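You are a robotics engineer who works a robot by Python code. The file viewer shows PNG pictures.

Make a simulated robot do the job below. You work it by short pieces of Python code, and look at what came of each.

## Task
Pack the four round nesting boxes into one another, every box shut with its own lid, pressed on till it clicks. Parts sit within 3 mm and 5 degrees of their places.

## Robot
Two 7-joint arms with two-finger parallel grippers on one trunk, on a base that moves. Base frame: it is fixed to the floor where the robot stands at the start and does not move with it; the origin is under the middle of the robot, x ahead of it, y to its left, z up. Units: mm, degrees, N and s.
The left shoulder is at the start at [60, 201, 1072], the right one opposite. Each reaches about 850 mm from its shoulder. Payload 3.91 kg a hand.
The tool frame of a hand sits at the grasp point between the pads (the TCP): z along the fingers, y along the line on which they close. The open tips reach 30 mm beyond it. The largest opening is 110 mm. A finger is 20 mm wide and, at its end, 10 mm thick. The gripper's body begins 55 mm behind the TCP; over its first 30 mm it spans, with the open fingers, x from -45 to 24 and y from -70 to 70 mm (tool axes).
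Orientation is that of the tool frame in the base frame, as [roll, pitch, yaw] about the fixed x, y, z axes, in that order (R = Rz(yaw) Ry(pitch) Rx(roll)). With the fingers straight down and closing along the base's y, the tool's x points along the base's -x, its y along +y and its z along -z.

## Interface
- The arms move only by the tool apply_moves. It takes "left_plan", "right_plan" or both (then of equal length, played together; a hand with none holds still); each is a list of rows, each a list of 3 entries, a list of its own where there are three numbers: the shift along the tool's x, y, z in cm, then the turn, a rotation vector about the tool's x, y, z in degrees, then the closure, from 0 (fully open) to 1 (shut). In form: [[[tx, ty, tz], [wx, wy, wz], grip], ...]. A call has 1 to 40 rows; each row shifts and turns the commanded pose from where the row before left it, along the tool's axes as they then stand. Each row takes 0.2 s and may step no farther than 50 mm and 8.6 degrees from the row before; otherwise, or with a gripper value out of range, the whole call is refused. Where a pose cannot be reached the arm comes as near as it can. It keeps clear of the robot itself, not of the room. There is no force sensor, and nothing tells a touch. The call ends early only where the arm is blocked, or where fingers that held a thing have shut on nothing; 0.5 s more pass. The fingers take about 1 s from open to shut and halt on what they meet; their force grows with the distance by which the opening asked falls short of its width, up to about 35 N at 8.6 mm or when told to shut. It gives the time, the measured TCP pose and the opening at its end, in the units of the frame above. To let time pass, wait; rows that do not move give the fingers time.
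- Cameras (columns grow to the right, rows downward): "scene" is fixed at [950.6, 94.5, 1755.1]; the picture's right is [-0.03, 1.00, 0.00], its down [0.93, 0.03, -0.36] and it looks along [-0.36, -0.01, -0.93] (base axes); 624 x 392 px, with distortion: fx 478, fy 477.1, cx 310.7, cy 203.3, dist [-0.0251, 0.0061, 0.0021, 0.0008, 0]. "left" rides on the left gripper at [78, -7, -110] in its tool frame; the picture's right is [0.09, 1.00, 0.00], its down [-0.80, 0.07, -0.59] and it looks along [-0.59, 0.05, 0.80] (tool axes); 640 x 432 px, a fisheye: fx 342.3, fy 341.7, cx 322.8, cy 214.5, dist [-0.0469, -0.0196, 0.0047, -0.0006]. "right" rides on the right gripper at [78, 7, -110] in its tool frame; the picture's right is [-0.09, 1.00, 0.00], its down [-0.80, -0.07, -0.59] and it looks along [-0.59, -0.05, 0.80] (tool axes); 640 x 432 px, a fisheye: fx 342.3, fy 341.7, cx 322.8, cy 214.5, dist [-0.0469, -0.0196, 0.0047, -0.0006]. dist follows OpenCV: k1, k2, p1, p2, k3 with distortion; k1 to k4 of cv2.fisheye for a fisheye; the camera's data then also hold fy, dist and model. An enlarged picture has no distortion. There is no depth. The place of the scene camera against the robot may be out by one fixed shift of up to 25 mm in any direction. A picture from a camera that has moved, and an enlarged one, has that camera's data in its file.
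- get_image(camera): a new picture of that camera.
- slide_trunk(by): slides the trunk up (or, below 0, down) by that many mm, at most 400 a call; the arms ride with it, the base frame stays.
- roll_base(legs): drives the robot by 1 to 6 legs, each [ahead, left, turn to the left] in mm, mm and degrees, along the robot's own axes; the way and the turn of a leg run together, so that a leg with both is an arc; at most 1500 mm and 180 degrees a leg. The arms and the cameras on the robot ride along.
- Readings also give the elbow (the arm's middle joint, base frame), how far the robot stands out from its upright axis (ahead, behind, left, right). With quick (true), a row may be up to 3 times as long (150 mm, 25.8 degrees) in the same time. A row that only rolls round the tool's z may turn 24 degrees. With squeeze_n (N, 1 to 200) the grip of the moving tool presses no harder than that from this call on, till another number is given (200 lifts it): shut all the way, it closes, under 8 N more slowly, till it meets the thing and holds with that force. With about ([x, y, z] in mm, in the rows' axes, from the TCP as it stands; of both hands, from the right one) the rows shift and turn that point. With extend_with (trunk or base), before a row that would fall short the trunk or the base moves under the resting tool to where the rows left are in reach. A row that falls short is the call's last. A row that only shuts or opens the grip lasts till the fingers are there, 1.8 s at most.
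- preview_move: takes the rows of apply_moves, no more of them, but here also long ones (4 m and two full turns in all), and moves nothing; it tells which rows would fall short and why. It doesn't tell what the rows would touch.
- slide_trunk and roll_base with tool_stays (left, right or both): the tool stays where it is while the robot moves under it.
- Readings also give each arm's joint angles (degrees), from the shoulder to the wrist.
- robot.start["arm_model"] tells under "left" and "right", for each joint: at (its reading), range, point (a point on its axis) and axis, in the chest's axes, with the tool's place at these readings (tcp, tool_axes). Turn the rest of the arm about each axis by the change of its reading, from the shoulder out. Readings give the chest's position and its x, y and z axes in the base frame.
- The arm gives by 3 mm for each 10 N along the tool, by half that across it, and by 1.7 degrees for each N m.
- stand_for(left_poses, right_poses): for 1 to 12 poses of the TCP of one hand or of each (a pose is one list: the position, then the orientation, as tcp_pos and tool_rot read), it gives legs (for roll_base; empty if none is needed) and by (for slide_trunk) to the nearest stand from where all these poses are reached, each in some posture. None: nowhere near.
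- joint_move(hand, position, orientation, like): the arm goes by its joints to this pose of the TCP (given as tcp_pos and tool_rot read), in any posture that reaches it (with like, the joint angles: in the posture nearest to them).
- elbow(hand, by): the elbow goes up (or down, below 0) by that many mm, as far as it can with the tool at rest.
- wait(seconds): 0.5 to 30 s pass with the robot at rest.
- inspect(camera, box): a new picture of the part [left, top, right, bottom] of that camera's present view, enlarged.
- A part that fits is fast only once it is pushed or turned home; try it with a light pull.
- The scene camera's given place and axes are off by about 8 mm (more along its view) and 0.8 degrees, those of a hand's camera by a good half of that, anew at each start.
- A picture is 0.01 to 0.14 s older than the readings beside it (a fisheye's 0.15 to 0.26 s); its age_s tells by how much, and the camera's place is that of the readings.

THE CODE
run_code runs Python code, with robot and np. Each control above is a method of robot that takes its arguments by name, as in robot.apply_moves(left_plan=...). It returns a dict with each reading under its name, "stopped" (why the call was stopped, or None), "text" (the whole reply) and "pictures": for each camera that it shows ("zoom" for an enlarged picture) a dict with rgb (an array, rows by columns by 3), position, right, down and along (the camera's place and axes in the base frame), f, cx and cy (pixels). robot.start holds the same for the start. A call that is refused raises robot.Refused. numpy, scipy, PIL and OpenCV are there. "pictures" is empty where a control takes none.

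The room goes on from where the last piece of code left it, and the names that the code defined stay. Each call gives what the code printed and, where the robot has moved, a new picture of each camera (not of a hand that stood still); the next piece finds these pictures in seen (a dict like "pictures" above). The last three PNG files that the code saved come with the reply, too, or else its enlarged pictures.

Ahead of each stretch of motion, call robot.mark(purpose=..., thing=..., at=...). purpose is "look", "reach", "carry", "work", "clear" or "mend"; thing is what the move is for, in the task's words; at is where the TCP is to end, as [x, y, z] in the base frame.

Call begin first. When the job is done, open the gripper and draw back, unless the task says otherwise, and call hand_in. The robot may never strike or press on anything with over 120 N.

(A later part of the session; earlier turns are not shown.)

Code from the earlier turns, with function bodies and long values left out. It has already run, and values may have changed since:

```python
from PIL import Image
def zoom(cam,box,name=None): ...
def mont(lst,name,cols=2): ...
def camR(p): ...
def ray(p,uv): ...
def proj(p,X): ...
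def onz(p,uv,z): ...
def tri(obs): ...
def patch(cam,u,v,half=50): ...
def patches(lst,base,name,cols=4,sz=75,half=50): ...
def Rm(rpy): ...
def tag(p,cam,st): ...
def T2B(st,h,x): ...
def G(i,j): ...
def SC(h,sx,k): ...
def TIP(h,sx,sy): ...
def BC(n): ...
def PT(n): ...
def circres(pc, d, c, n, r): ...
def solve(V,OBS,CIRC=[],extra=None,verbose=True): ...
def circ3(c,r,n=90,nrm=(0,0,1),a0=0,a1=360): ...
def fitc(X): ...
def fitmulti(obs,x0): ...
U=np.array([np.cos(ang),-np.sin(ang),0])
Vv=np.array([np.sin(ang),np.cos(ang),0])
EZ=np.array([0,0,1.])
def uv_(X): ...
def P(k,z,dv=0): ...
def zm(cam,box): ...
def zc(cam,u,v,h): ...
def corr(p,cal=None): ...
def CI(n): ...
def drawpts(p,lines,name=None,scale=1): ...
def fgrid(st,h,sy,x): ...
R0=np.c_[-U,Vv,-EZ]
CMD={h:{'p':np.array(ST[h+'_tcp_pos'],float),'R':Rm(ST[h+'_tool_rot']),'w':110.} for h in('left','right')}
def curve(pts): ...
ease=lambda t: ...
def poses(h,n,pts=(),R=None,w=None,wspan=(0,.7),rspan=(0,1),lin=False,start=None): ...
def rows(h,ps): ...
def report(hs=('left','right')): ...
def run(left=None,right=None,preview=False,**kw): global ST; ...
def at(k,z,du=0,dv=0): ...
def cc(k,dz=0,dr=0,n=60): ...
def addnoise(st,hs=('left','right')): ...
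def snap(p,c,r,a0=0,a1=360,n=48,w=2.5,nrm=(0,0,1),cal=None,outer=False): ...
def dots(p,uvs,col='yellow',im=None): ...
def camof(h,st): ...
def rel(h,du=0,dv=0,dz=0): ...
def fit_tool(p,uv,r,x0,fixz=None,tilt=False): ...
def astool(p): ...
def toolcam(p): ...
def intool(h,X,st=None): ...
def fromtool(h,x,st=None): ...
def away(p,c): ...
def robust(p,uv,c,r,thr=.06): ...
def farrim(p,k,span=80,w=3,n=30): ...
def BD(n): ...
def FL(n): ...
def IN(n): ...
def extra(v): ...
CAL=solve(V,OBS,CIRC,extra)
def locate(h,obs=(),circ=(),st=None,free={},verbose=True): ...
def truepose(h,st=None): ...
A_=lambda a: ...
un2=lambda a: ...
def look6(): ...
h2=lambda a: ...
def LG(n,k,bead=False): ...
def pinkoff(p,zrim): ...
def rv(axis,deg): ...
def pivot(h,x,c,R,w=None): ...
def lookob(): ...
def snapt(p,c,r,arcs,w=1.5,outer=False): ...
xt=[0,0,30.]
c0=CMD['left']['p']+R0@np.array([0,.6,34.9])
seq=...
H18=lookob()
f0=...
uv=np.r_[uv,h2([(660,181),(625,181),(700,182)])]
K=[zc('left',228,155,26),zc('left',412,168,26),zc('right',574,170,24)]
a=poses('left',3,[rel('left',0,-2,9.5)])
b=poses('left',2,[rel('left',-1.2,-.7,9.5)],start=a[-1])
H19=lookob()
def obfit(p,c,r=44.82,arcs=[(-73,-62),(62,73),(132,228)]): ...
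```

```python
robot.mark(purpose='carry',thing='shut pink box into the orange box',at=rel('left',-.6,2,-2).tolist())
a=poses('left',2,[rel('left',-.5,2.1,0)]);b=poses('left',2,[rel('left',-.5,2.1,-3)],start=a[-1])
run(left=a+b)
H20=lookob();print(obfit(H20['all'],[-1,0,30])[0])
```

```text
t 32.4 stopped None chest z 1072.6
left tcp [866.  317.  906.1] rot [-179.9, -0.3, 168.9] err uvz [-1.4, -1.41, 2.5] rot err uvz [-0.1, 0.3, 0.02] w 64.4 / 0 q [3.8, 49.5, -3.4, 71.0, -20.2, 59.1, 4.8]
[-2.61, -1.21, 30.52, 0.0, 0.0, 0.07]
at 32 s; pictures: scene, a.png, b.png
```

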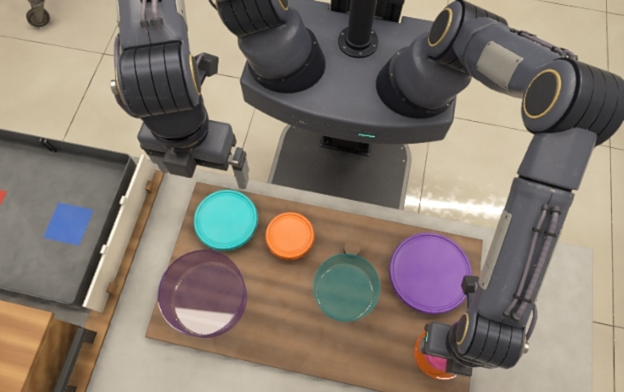

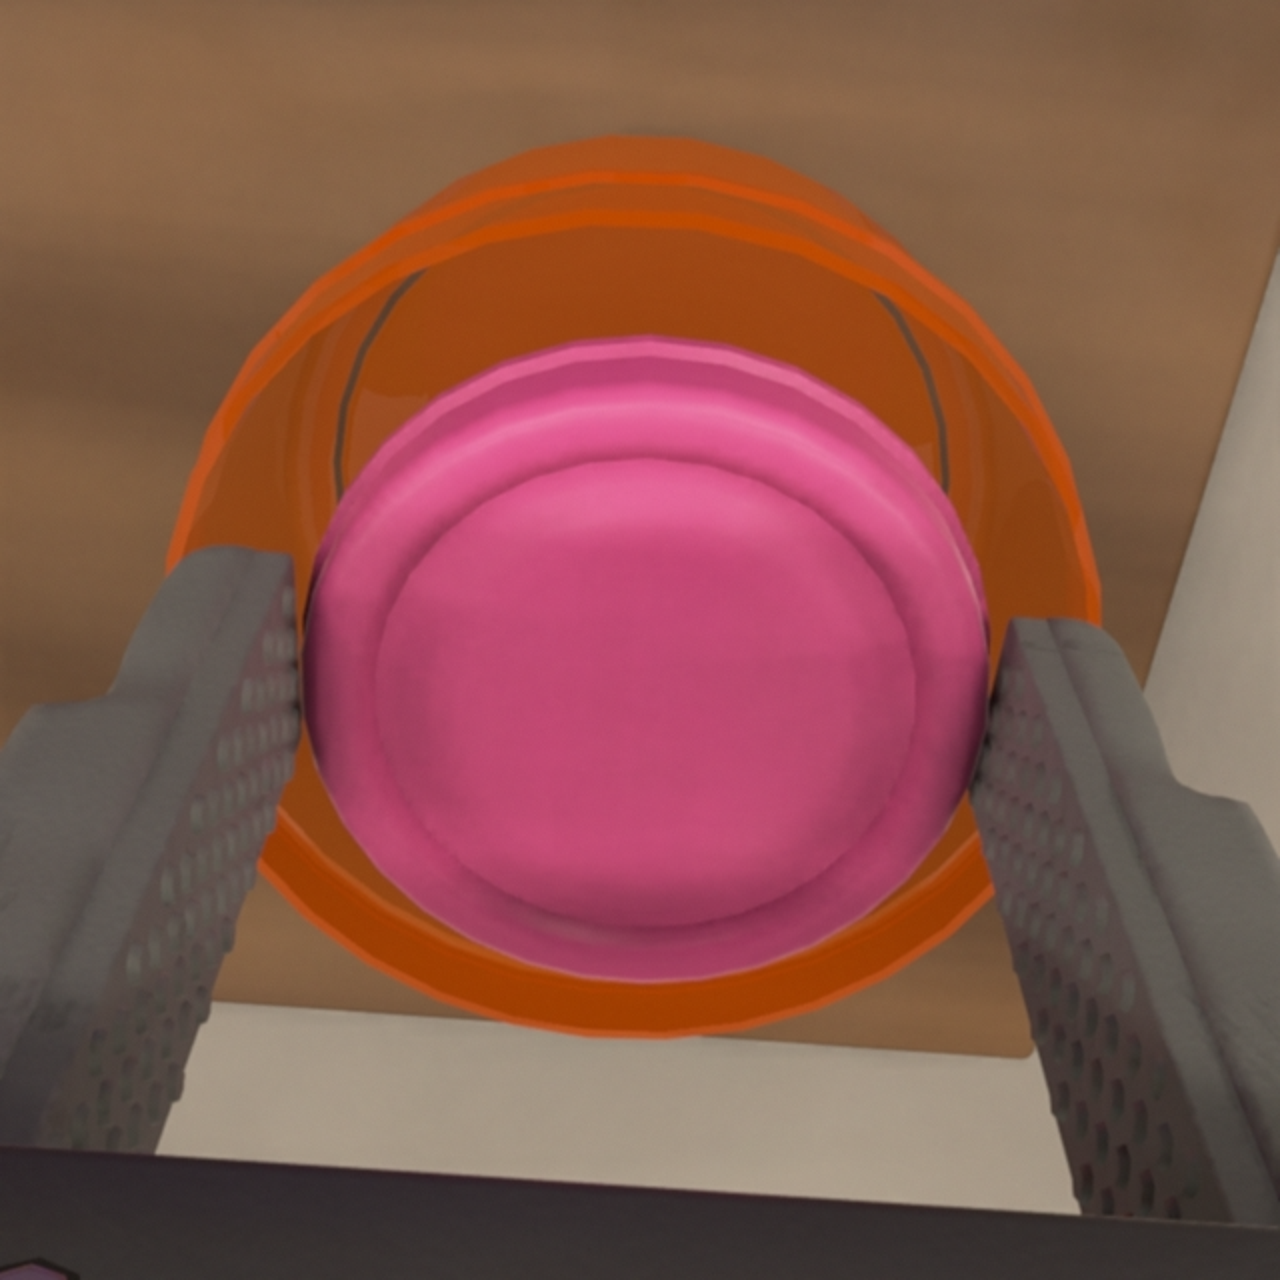

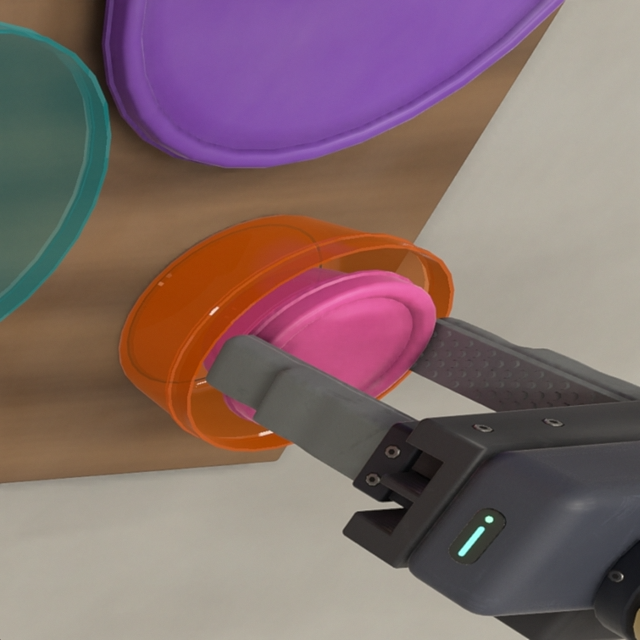

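```python
run(left=poses('left',1,[rel('left',.8,-.8,.6)]))
H21=lookob();print(obfit(H21['all'],[-1,0,30])[0])
Image.fromarray(H21['all']['rgb']).save('a.png')
```

```text
t 32.7 stopped None chest z 1072.6
left tcp [866.  317.  906.1] rot [-179.9, -0.2, 168.9] err uvz [-2.2, -0.61, 1.9] rot err uvz [-0.1, 0.2, 0.02] w 64.4 / 0 q [3.8, 49.5, -3.4, 71.0, -20.2, 59.1, 4.8]
[-2.46, -1.24, 29.34, 0.0, 0.0, 0.07]
at 33 s; pictures: scene, b.png, a.png
```

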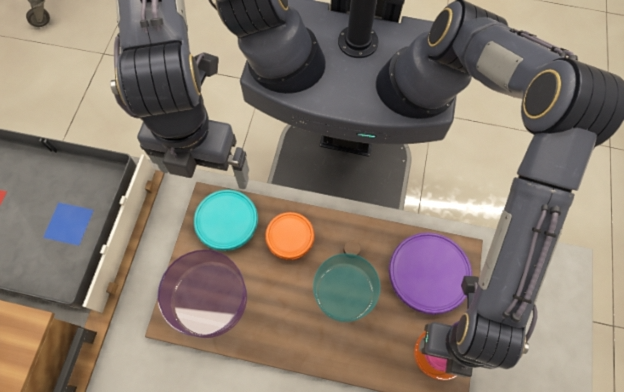

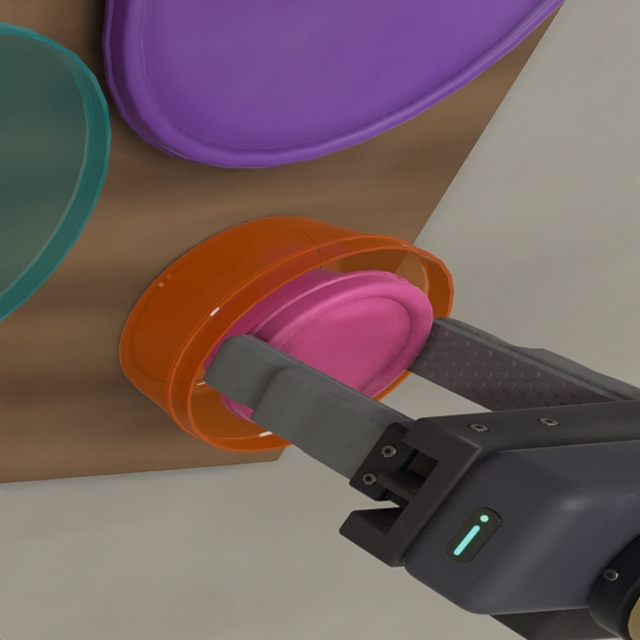

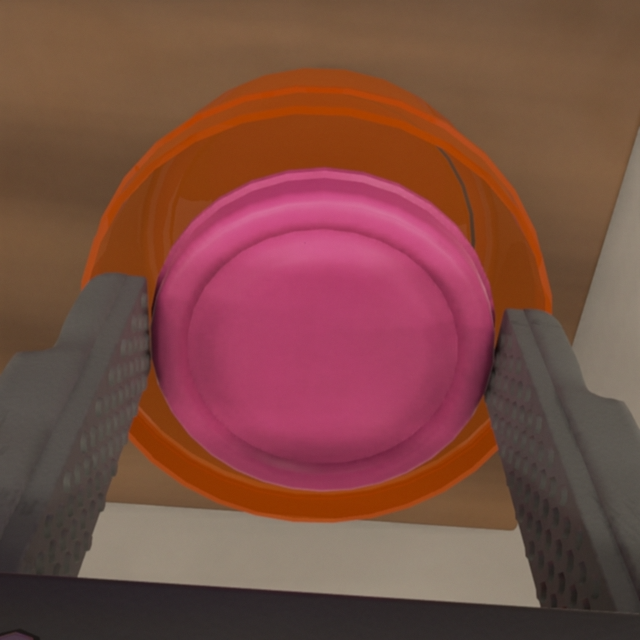

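```python
ST=robot.wait(seconds=0.5);report(['left'])
H22=lookob();print(obfit(H22['all'],[-1,0,30])[0])
Image.fromarray(H22['all']['rgb']).save('a.png')
```

```text
t 33.2 stopped None chest z 1072.5
left tcp [866.7 316.1 905. ] rot [-179.9, -0.3, 168.9] err uvz [-1.34, -1.36, 0.8] rot err uvz [-0.1, 0.3, 0.02] w 64.4 / 0 q [3.7, 49.7, -3.4, 70.6, -20.2, 59.3, 4.8]
[-2.49, -1.19, 29.46, 0.0, 0.0, 0.09]
at 33 s; pictures: scene, b.png, a.png
```

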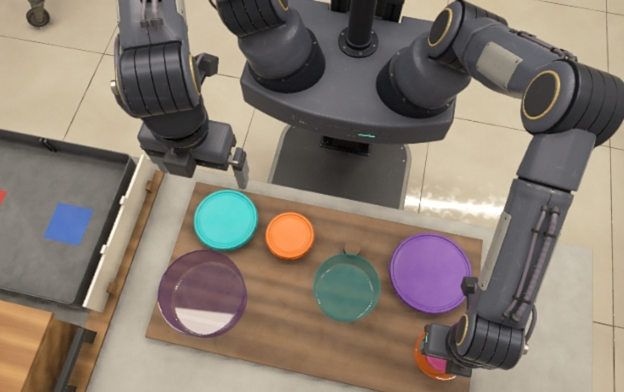

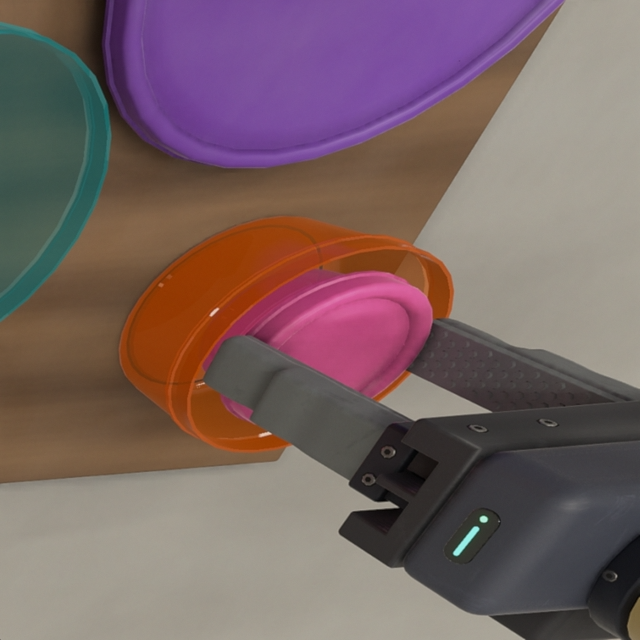

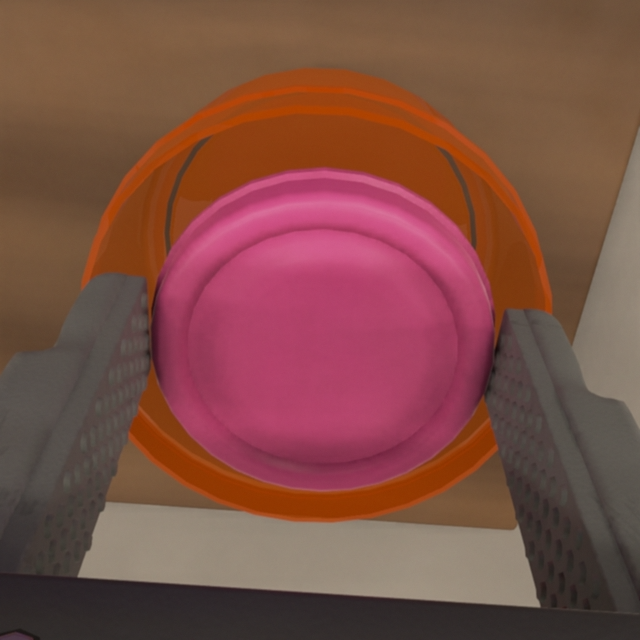

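```python
hold=lambda ps,n=2: ps+[dict(ps[-1]) for _ in range(n)]
run(left=hold(poses('left',1,[rel('left',0,0,1.7)]),3))
H23=lookob();print(obfit(H23['all'],[-1,0,30])[0])
Image.fromarray(H23['all']['rgb']).save('a.png')
```

```text
t 34.1 stopped None chest z 1072.6
left tcp [865.6 318.1 907.3] rot [-179.9, -0.3, 168.9] err uvz [-2.8, 0.39, 1.4] rot err uvz [-0.1, 0.3, 0.02] w 64.4 / 0 q [3.8, 49.4, -3.4, 70.8, -20.2, 59.3, 4.7]
[-2.07, -1.56, 30.72, 0.0, 0.0, 0.06]
at 34 s; pictures: scene, b.png, a.png
```

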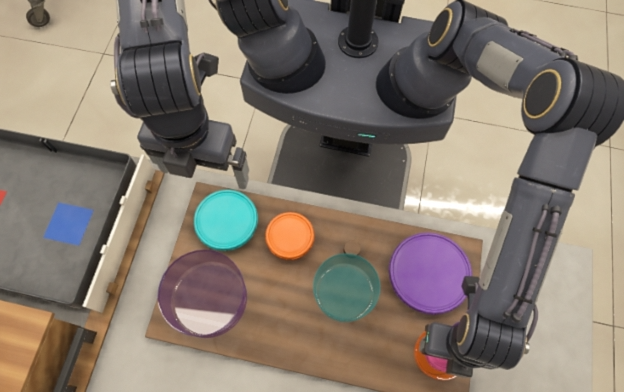

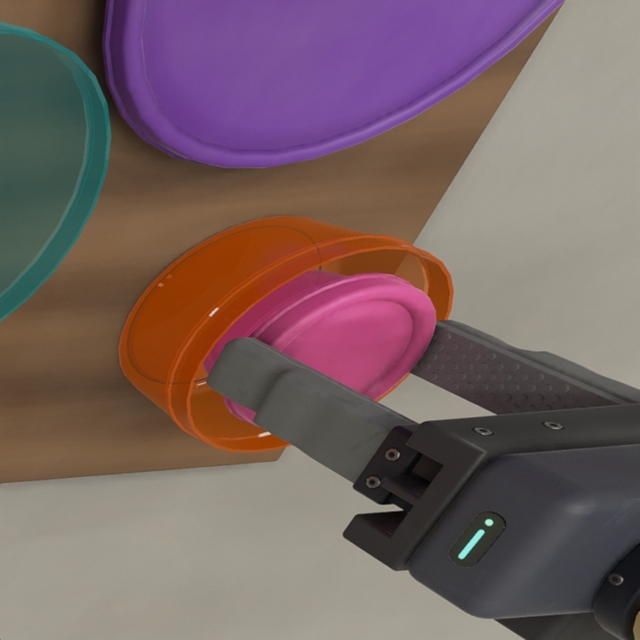

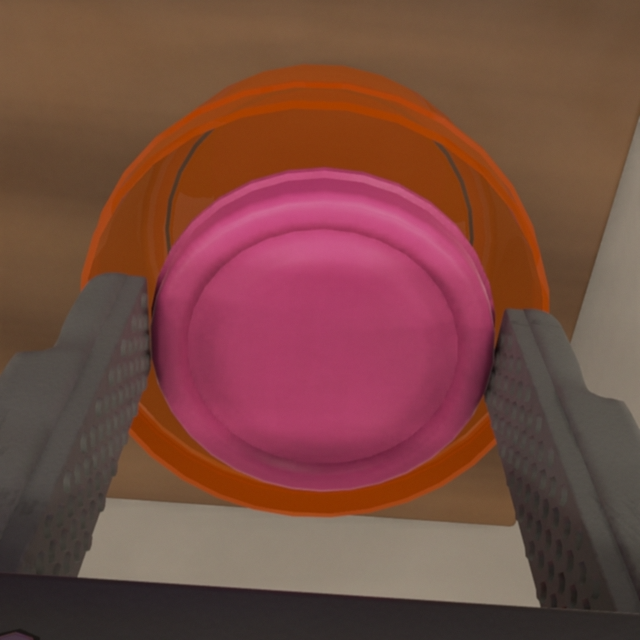

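```python
run(left=hold(poses('left',1,[rel('left',.5,-1.5,0)]),3))
H24=lookob();print(obfit(H24['all'],[-1,0,30])[0])
Image.fromarray(H24['all']['rgb']).save('a.png')
```

```text
t 35.0 stopped None chest z 1072.6
left tcp [866.9 316.8 906.8] rot [-179.9, -0.3, 168.9] err uvz [-1.78, 0.86, 0.9] rot err uvz [-0.1, 0.3, 0.02] w 64.4 / 0 q [3.7, 49.5, -3.4, 70.8, -20.2, 59.3, 4.8]
[-1.76, -0.44, 30.72, 0.0, 0.0, 0.07]
at 35 s; pictures: scene, b.png, a.png
```

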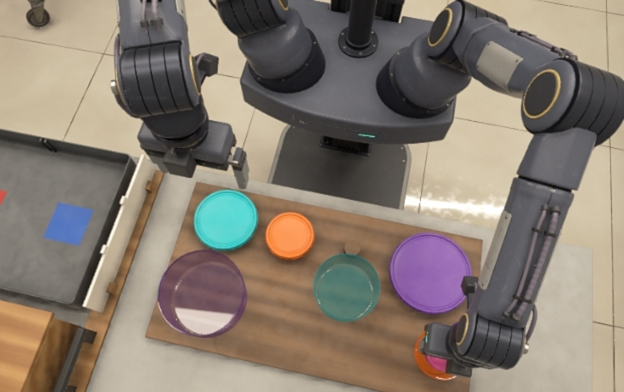

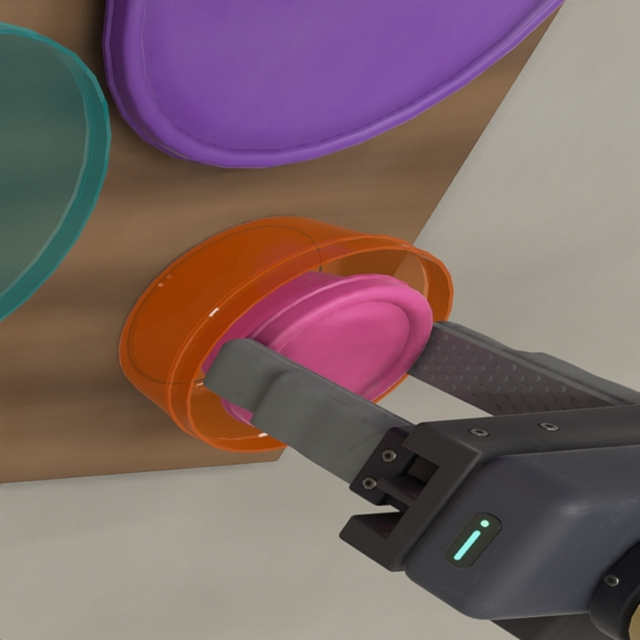

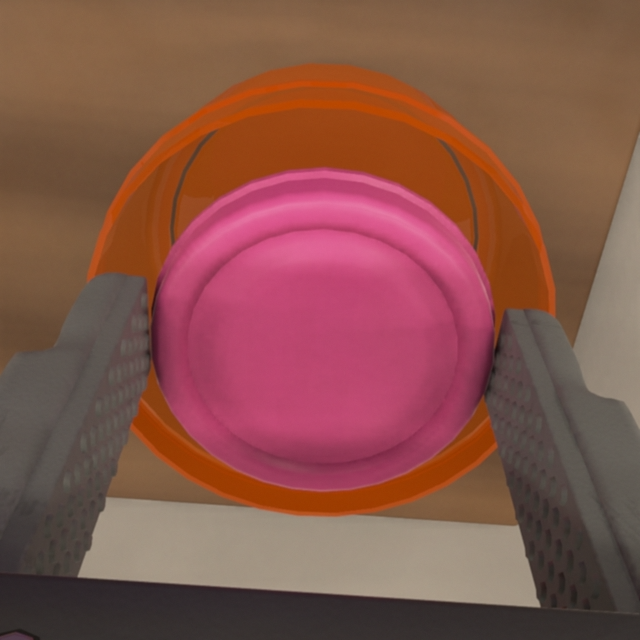

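```python
robot.mark(purpose='clear',thing='shut pink box, now in the orange box',at=CMD['left']['p'].tolist())
run(left=hold([dict(CMD['left'],w=74)],2))
H25=lookob();print(obfit(H25['all'],[-1,0,30])[0])
```

```text
t 36.2 stopped None chest z 1072.6
left tcp [867.  316.8 906.9] rot [-179.8, -0.3, 168.9] err uvz [-1.68, 0.88, 1.0] rot err uvz [-0.2, 0.3, 0.02] w 74.2 / 74 q [3.7, 49.5, -3.4, 70.7, -20.1, 59.5, 4.8]
[-1.89, -0.41, 30.91, 0.0, 0.0, 0.07]
at 36 s; pictures: scene, left, a.png, b.png
```

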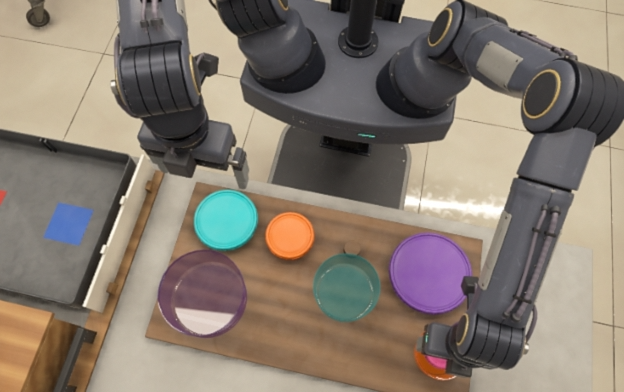

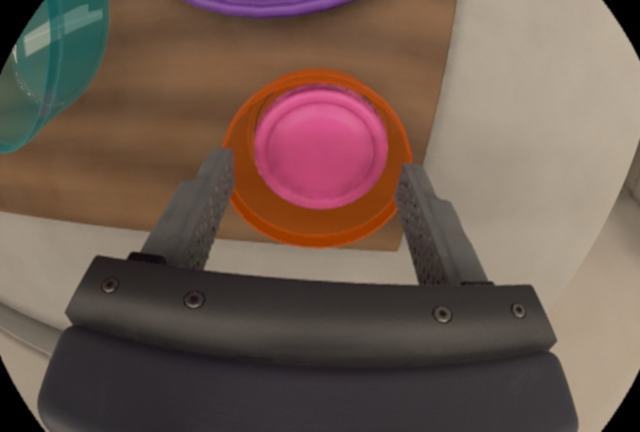

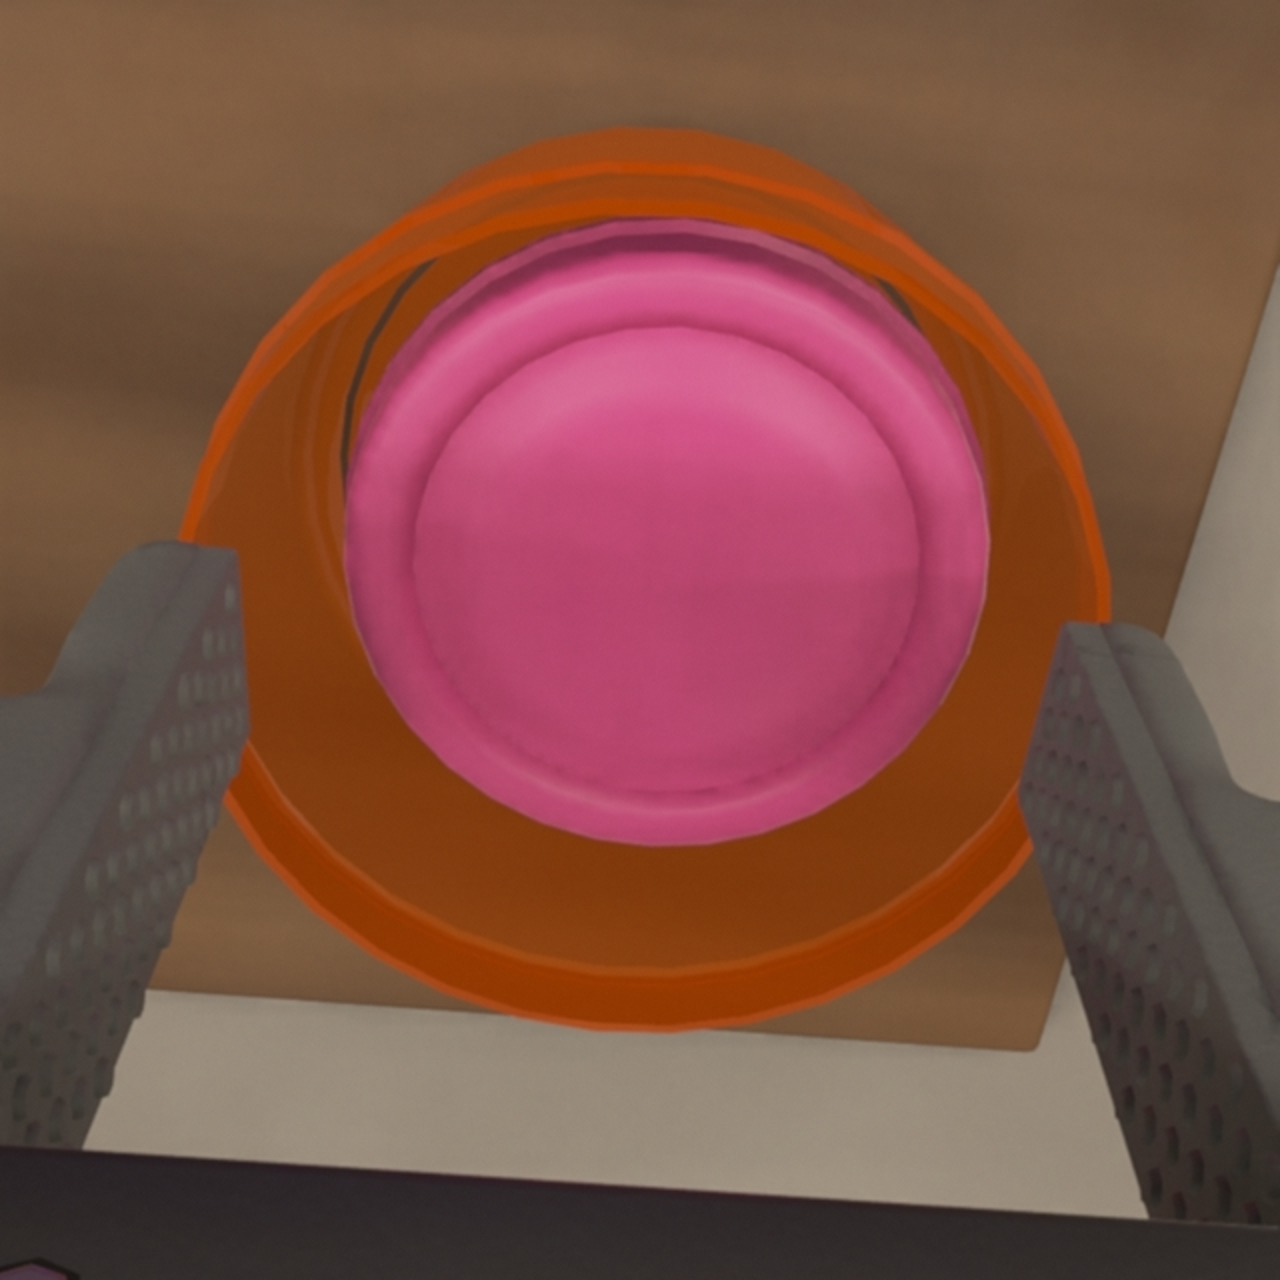

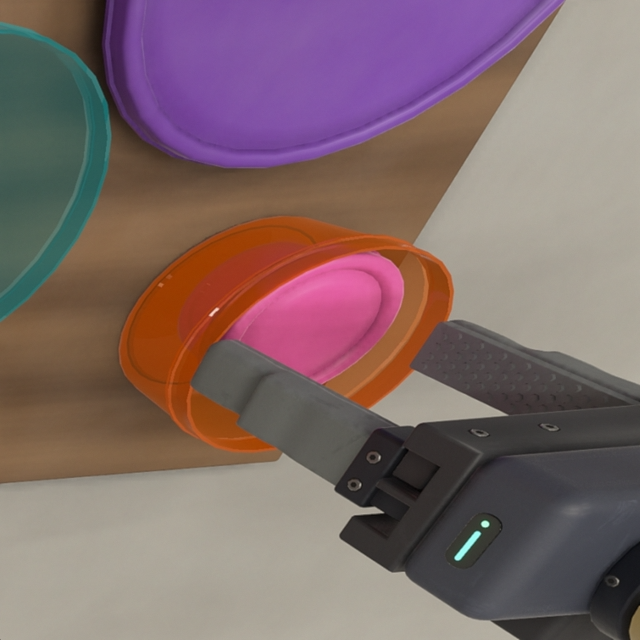

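```python
g=h2([(412,555),(665,326),(920,560),(665,791),(480,393),(850,398)])
print(fit_tool(H25['all'],g,25.25,[0,0,44]),fit_tool(H25['all'],g,25.25,[0,0,44],fixz=44.1))
rim=h2([(180,540),(1111,595),(655,1032),(500,1011),(810,1008),(320,915),(960,932),(650,199),(1078,480),(215,440)])
print(fit_tool(H25['all'],rim,44.82,[0,0,30]))
print(fit_tool(H25['all'],h2([(196,540),(1095,595),(650,215),(440,258),(880,274),(655,1021)]),43.5,[0,0,30]))
uv=obfit(H25['all'],[-1,0,30])[1]
H25['tb']=zc('left',60,100,58)
locate('left',[(H25['all'],h2((1036,1052)),BC('c3'),.06)],[(H25['all'],np.r_[uv[::2],h2([(650,199)])],CI('ob'),.08)],free={'ob':[5,5,.01,.01]})
print(uv_(CAL['ob'][:3]),truepose('left'),uv_(CMD['left']['p']))
OBCMD=CMD['left']['p']+R0@np.array([-1.9,-.4,30.9]);print(uv_(OBCMD))
```

```text
[4.61, 1.24, 41.34, 0.0, 0.0, 0.05] [3.73, 1.22, 44.1, 0.0, 0.0, 0.1]
[-1.92, -0.26, 30.93, 0.0, 0.0, 0.08]
[-1.87, -0.24, 31.42, 0.0, 0.0, 0.04]
rms [0.4, 0.2, 0.9]
n_left_36.2 [0.56, -0.2, -0.33, -0.01, -0.04, 0.01, 1.6, 3.73, -0.0, -0.0]
[[791.3 477.5 875.5]] ([789.65, 478.07, 906.34], [-0.2, 0.18, -0.04]) [[791.3 477.2 905.9]]
[[793.2 476.8 875. ]]
at 36 s; pictures: 217_zoom.png
```

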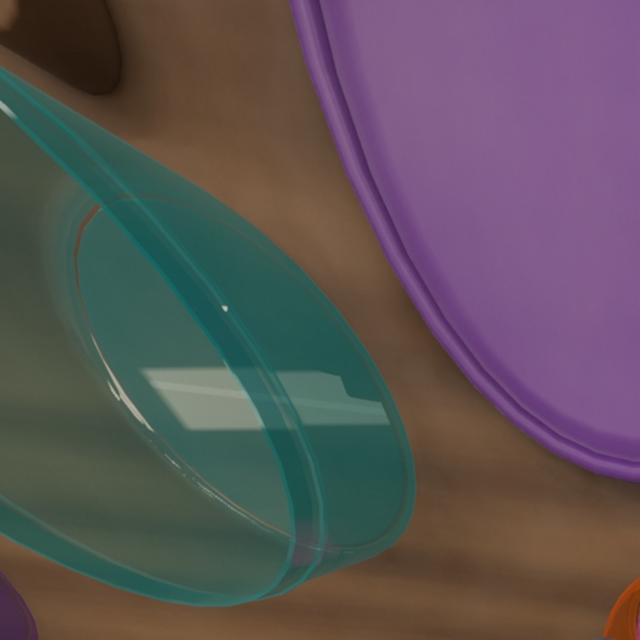

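```python
H26={'all':zc('left',320,150,80),'r':zc('right',585,160,26),'s':zc('scene',440,355,32)}
Image.fromarray(H26['all']['rgb']).resize((1280,1280),Image.BICUBIC).save('a.png')
Image.fromarray(H26['r']['rgb']).resize((1280,1280),Image.BICUBIC).save('b.png')
Image.fromarray(H26['s']['rgb']).save('c.png')
```

```text
at 36 s; pictures: a.png, b.png, c.png
```

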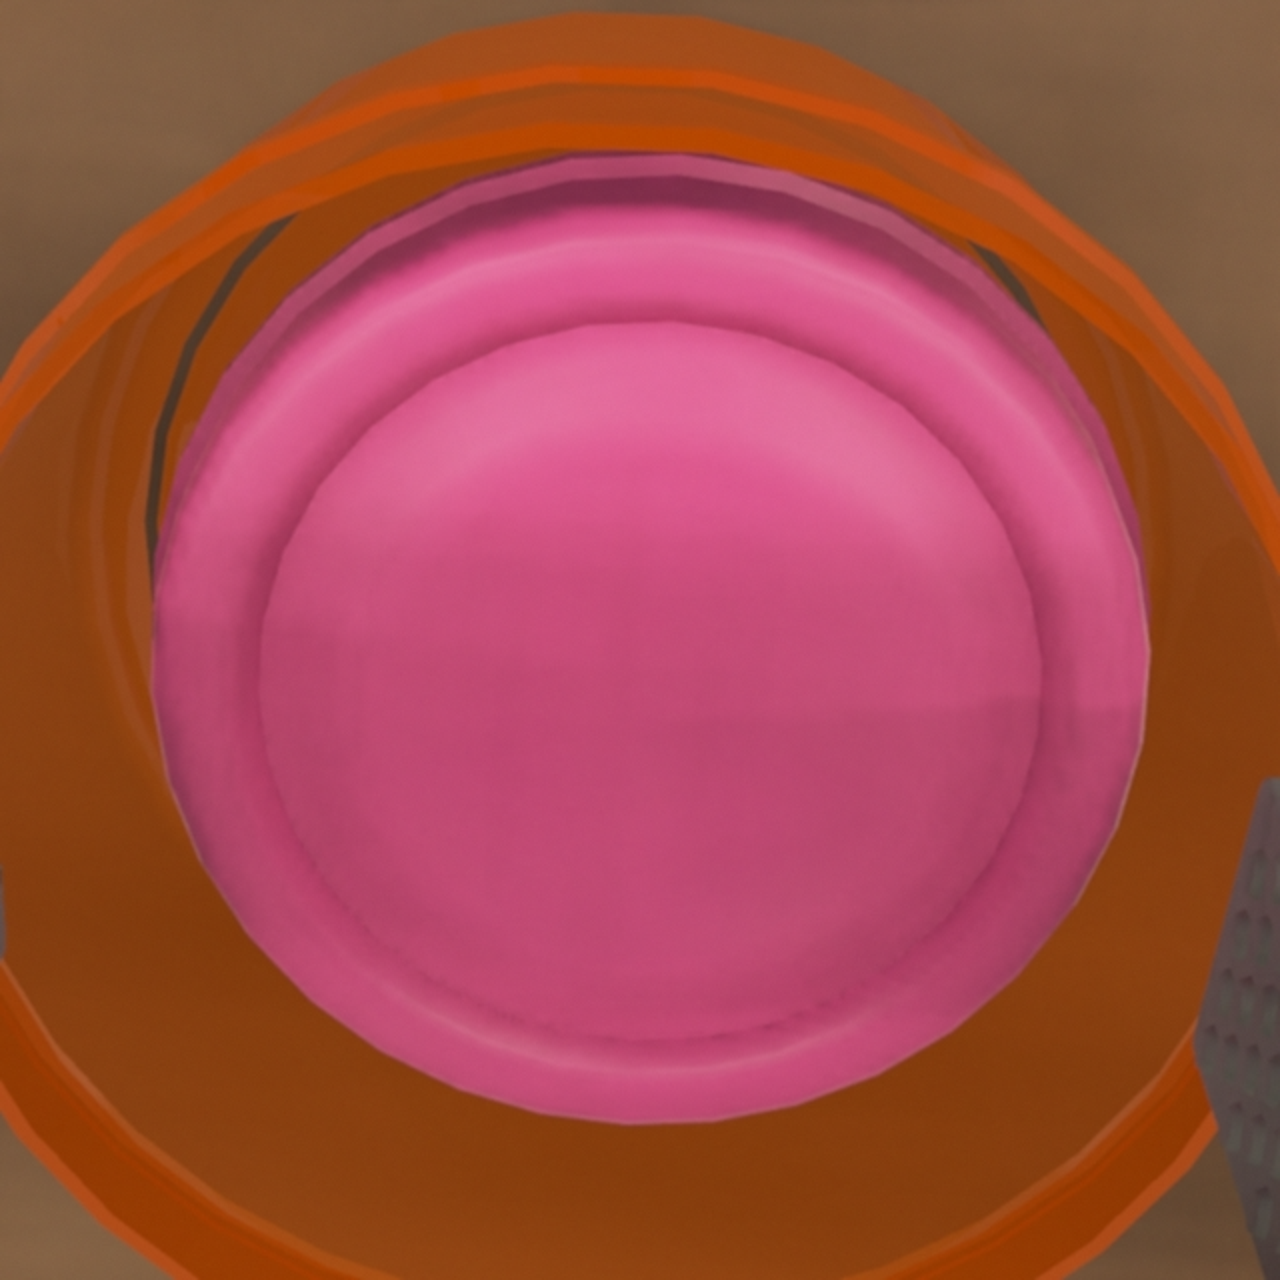

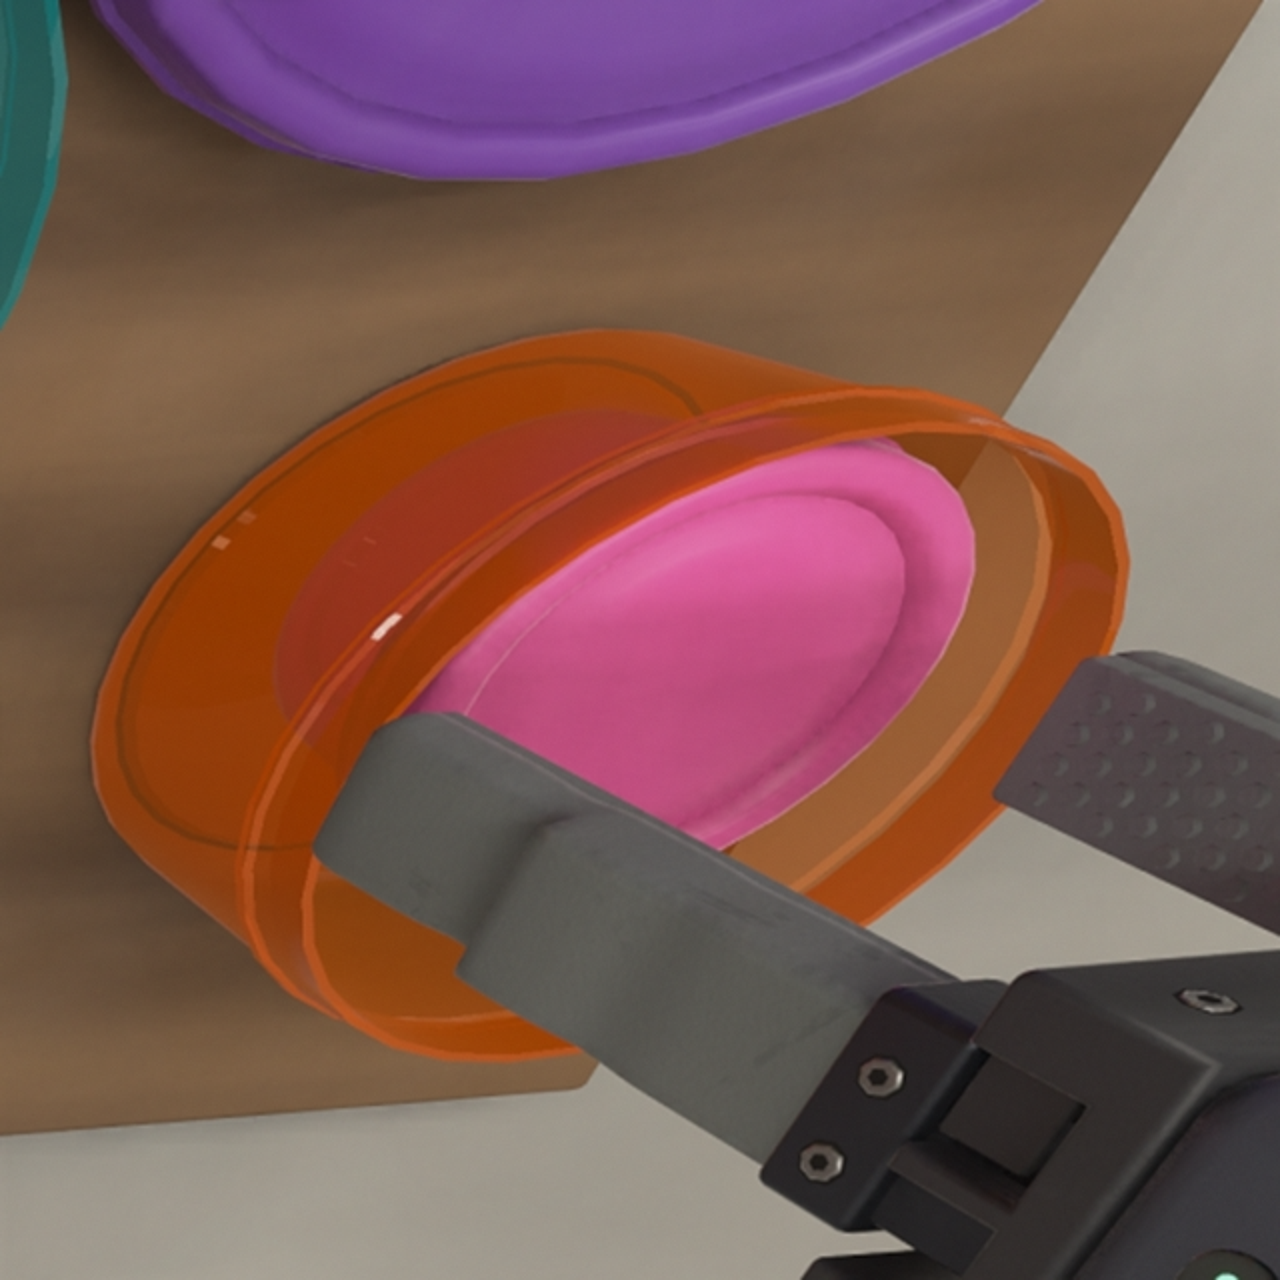

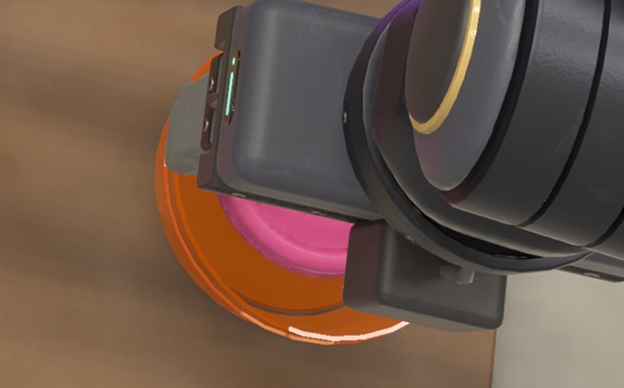

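```python
kr='n_right_%.1f'%ST['t'];CAL[kr]=np.zeros(6)
CAL['lid']=np.r_[CAL['ob'][:2]-5*U[:2],863,0,0]
gl=h2([(260,680),(315,492),(495,350),(665,321),(900,402),(1042,690),(965,890),(650,1040),(370,925)])
print(fit_tool(H26['all'],gl,25.25,[0,0,44]),fit_tool(H26['all'],gl,25.25,[0,0,44],tilt=True))
cs=[(H25['all'],np.r_[uv[::2],h2([(650,199)])],CI('ob'),.08),(H26['all'],gl,LG('lid','pl'),.05),
(H26['r'],h2([(905,565),(790,493),(540,615),(470,708),(860,682)]),LG('lid','pl'),.03),
(H26['r'],h2([(1129,560),(930,880),(480,1063),(301,915),(905,422)]),CI('ob'),.03),
(H26['r'],h2([(121,735),(585,359)]),FL('ob'),.04)]
locate('left',[(H25['all'],h2((1036,1052)),BC('c3'),.06)],cs,free={'lid':[9,9,9,3,3],'ob':[1,1,.01,.01],kr:[.8,.8,.8,.1,.1,.1]})
print('lid',np.round(CAL['lid'],2).tolist(),'lid-box uvz',np.round(uv_(CAL['lid'][:3]-CAL['ob'][:3]),2).tolist())
print(intool('left',CAL['lid'][:3]),intool('left',CAL['ob'][:3]))
```

```text
[4.21, 1.44, 42.22, 0.0, 0.0, 0.03] [6.88, 1.21, 43.57, -70.12, 6.03, 0.03]
rms [0.5, 0.1, 1.0, 0.8, 0.4, 0.4, 2.2]
n_left_36.2 [0.6, -0.23, -0.57, -0.02, -0.03, -0.0, -1.06, 2.17, 1.86, 0.7, 0.7, -0.1, -0.03, 0.0, 0.0, -0.05, 0.23, 0.9, 0.05, 0.11, -0.03]
lid [862.61, 319.01, 864.86, 0.7, 0.7] lid-box uvz [[-6.37, 1.98, -10.6]]
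[ 4.4  1.5 41.6] [-1.9 -0.5 31. ]
at 36 s; pictures: none, as the robot has not moved
```

```python
robot.mark(purpose='mend',thing='slide the pink box to the centre of the orange box',at=rel('left',2,-.5,-11).tolist())
a=hold(poses('left',3,[rel('left',-4.4,1.5,0)],w=26),1)
b=hold(poses('left',3,[rel('left',-4.4,1.5,-12.8)],start=a[-1]),1)
c=hold(poses('left',4,[rel('left',1.6,-.5,-12.8)],start=b[-1]),2)
run(left=a+b+c)
H27=lookob();print(obfit(H27['all'],[-1,0,20])[0])
```

```text
t 39.1 stopped None chest z 1071.9
left tcp [867.8 316.6 896.3] rot [-179.9, -0.3, 168.9] err uvz [-2.46, 1.34, 3.2] rot err uvz [-0.1, 0.3, 0.02] w 26.3 / 26 q [3.8, 50.9, -3.5, 70.3, -20.2, 58.4, 4.9]
[-0.5, 0.17, 20.52, 0.0, 0.0, 0.13]
at 39 s; pictures: scene, left, a.png, b.png
```

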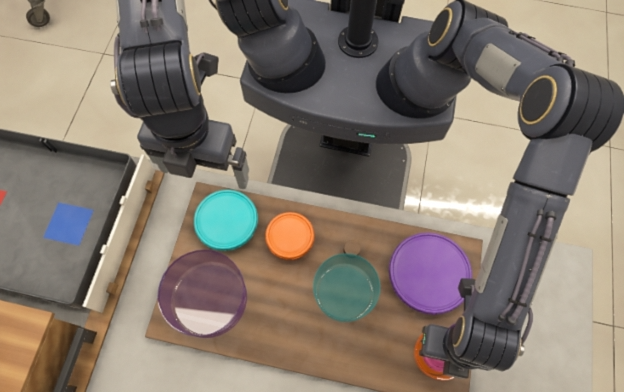

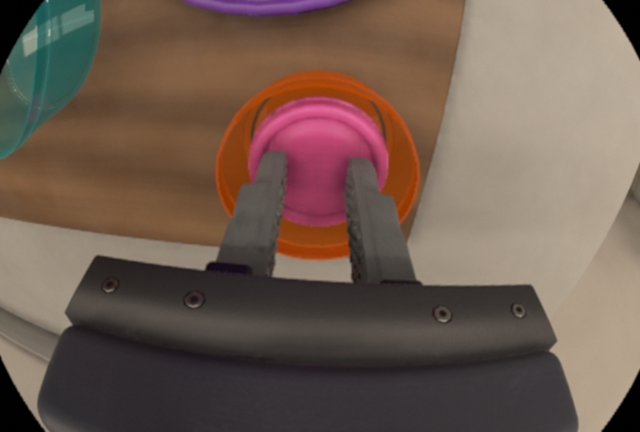

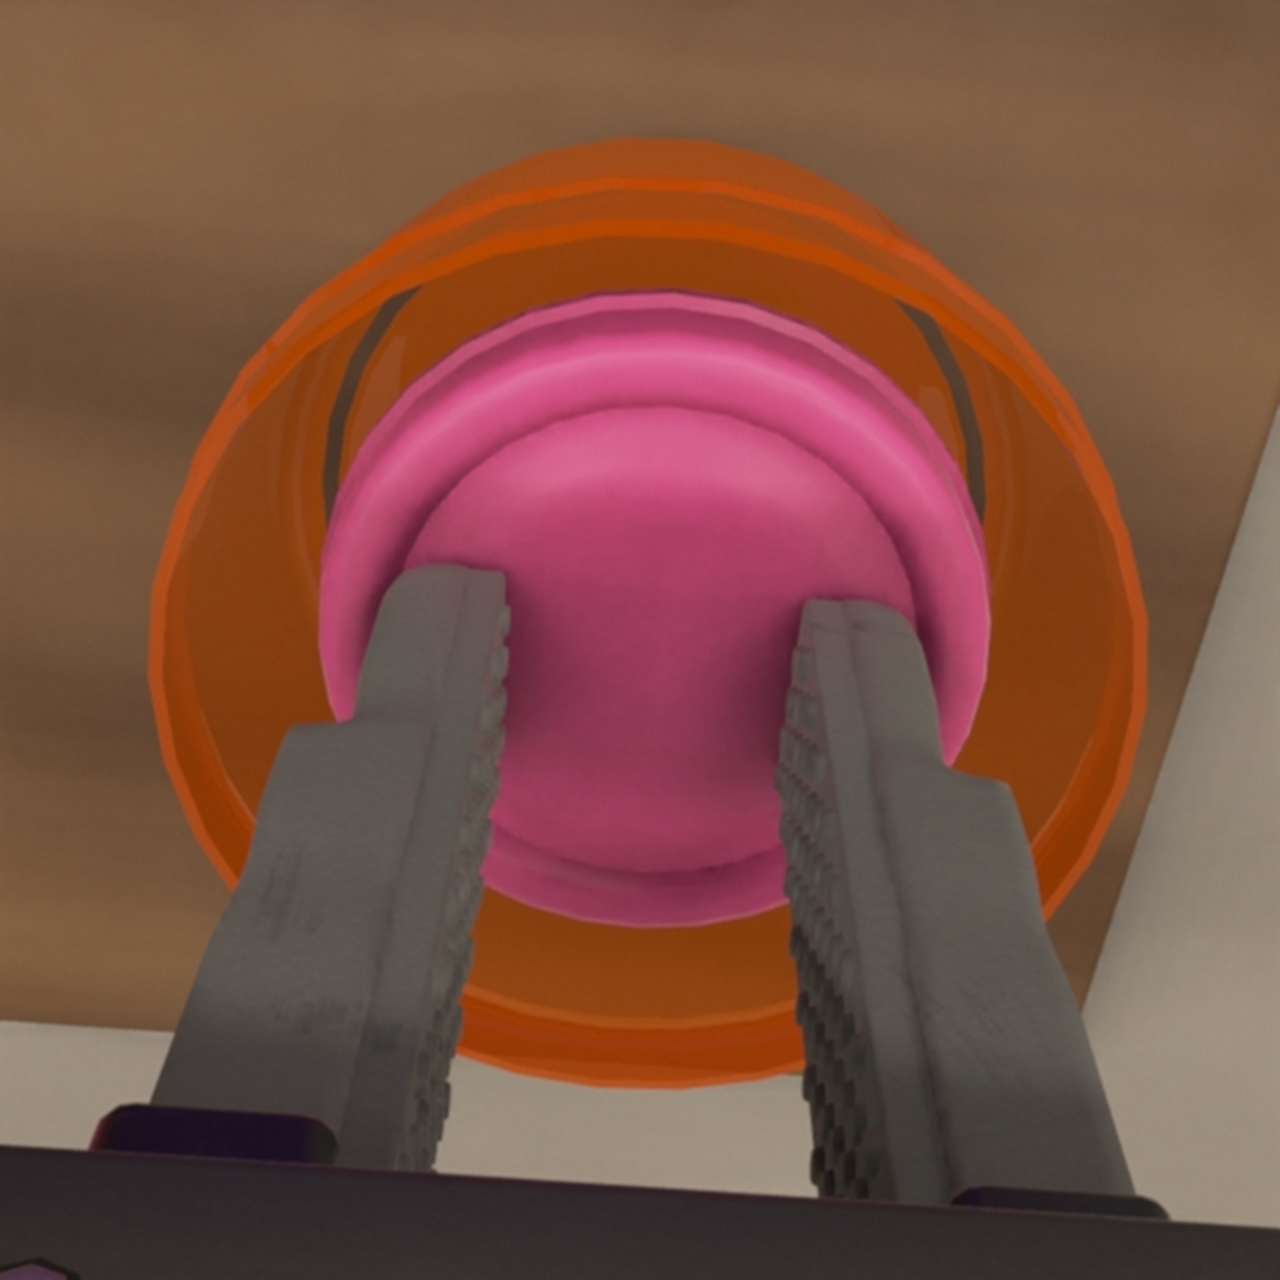

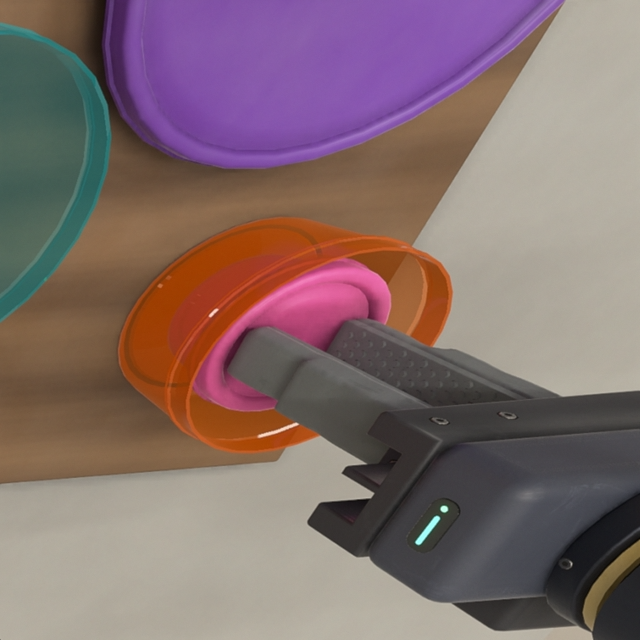

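```python
print('lid',fit_tool(H27['all'],h2([(652,406),(408,560),(913,600),(655,872),(500,455),(810,458)]),25.25,[0,0,30]))
print('rim',fit_tool(H27['all'],h2([(149,665),(1148,650),(650,1088),(650,220),(500,1066),(790,1073),(195,830),(1095,855)]),44.9,[0,0,20]))
print('in',fit_tool(H27['all'],h2([(163,665),(1132,650),(650,236),(420,287),(895,298)]),43.5,[0,0,20]))
```

```text
lid [0.02, 0.67, 32.49, 0.0, 0.0, 0.06]
rim [-0.85, 0.42, 20.91, 0.0, 0.0, 0.03]
in [-0.64, 0.27, 20.47, 0.0, 0.0, 0.03]
at 39 s; pictures: none, as the robot has not moved
```

```python
a=hold(poses('left',1,[rel('left',1.0,-.3,0)]),1)
run(left=a)
robot.mark(purpose='reach',thing='orange box, by the inside of its rim',at=rel('left',-.9,.3,4.5).tolist())
b=hold(poses('left',2,[rel('left',-.9,.3,4.5)]),1)
run(left=b+hold([dict(b[-1],w=70)],1))
H28=lookob()
```

```text
t 39.6 stopped None chest z 1071.9
left tcp [869.8 314.8 896.2] rot [180.0, -0.2, 168.9] err uvz [-1.15, 0.26, 3.1] rot err uvz [-0.0, 0.2, 0.02] w 26.3 / 26 q [3.8, 51.0, -3.5, 70.0, -20.2, 58.6, 4.9]
t 45.5 stopped None chest z 1072.3
left tcp [867.2 314.9 898.7] rot [-179.9, -0.1, 168.9] err uvz [-2.82, -0.44, 1.1] rot err uvz [-0.1, 0.1, 0.02] w 61.2 / 70 q [3.7, 50.6, -3.6, 70.5, -20.2, 58.4, 5.0]
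at 46 s; pictures: scene, left, a.png, b.png
```

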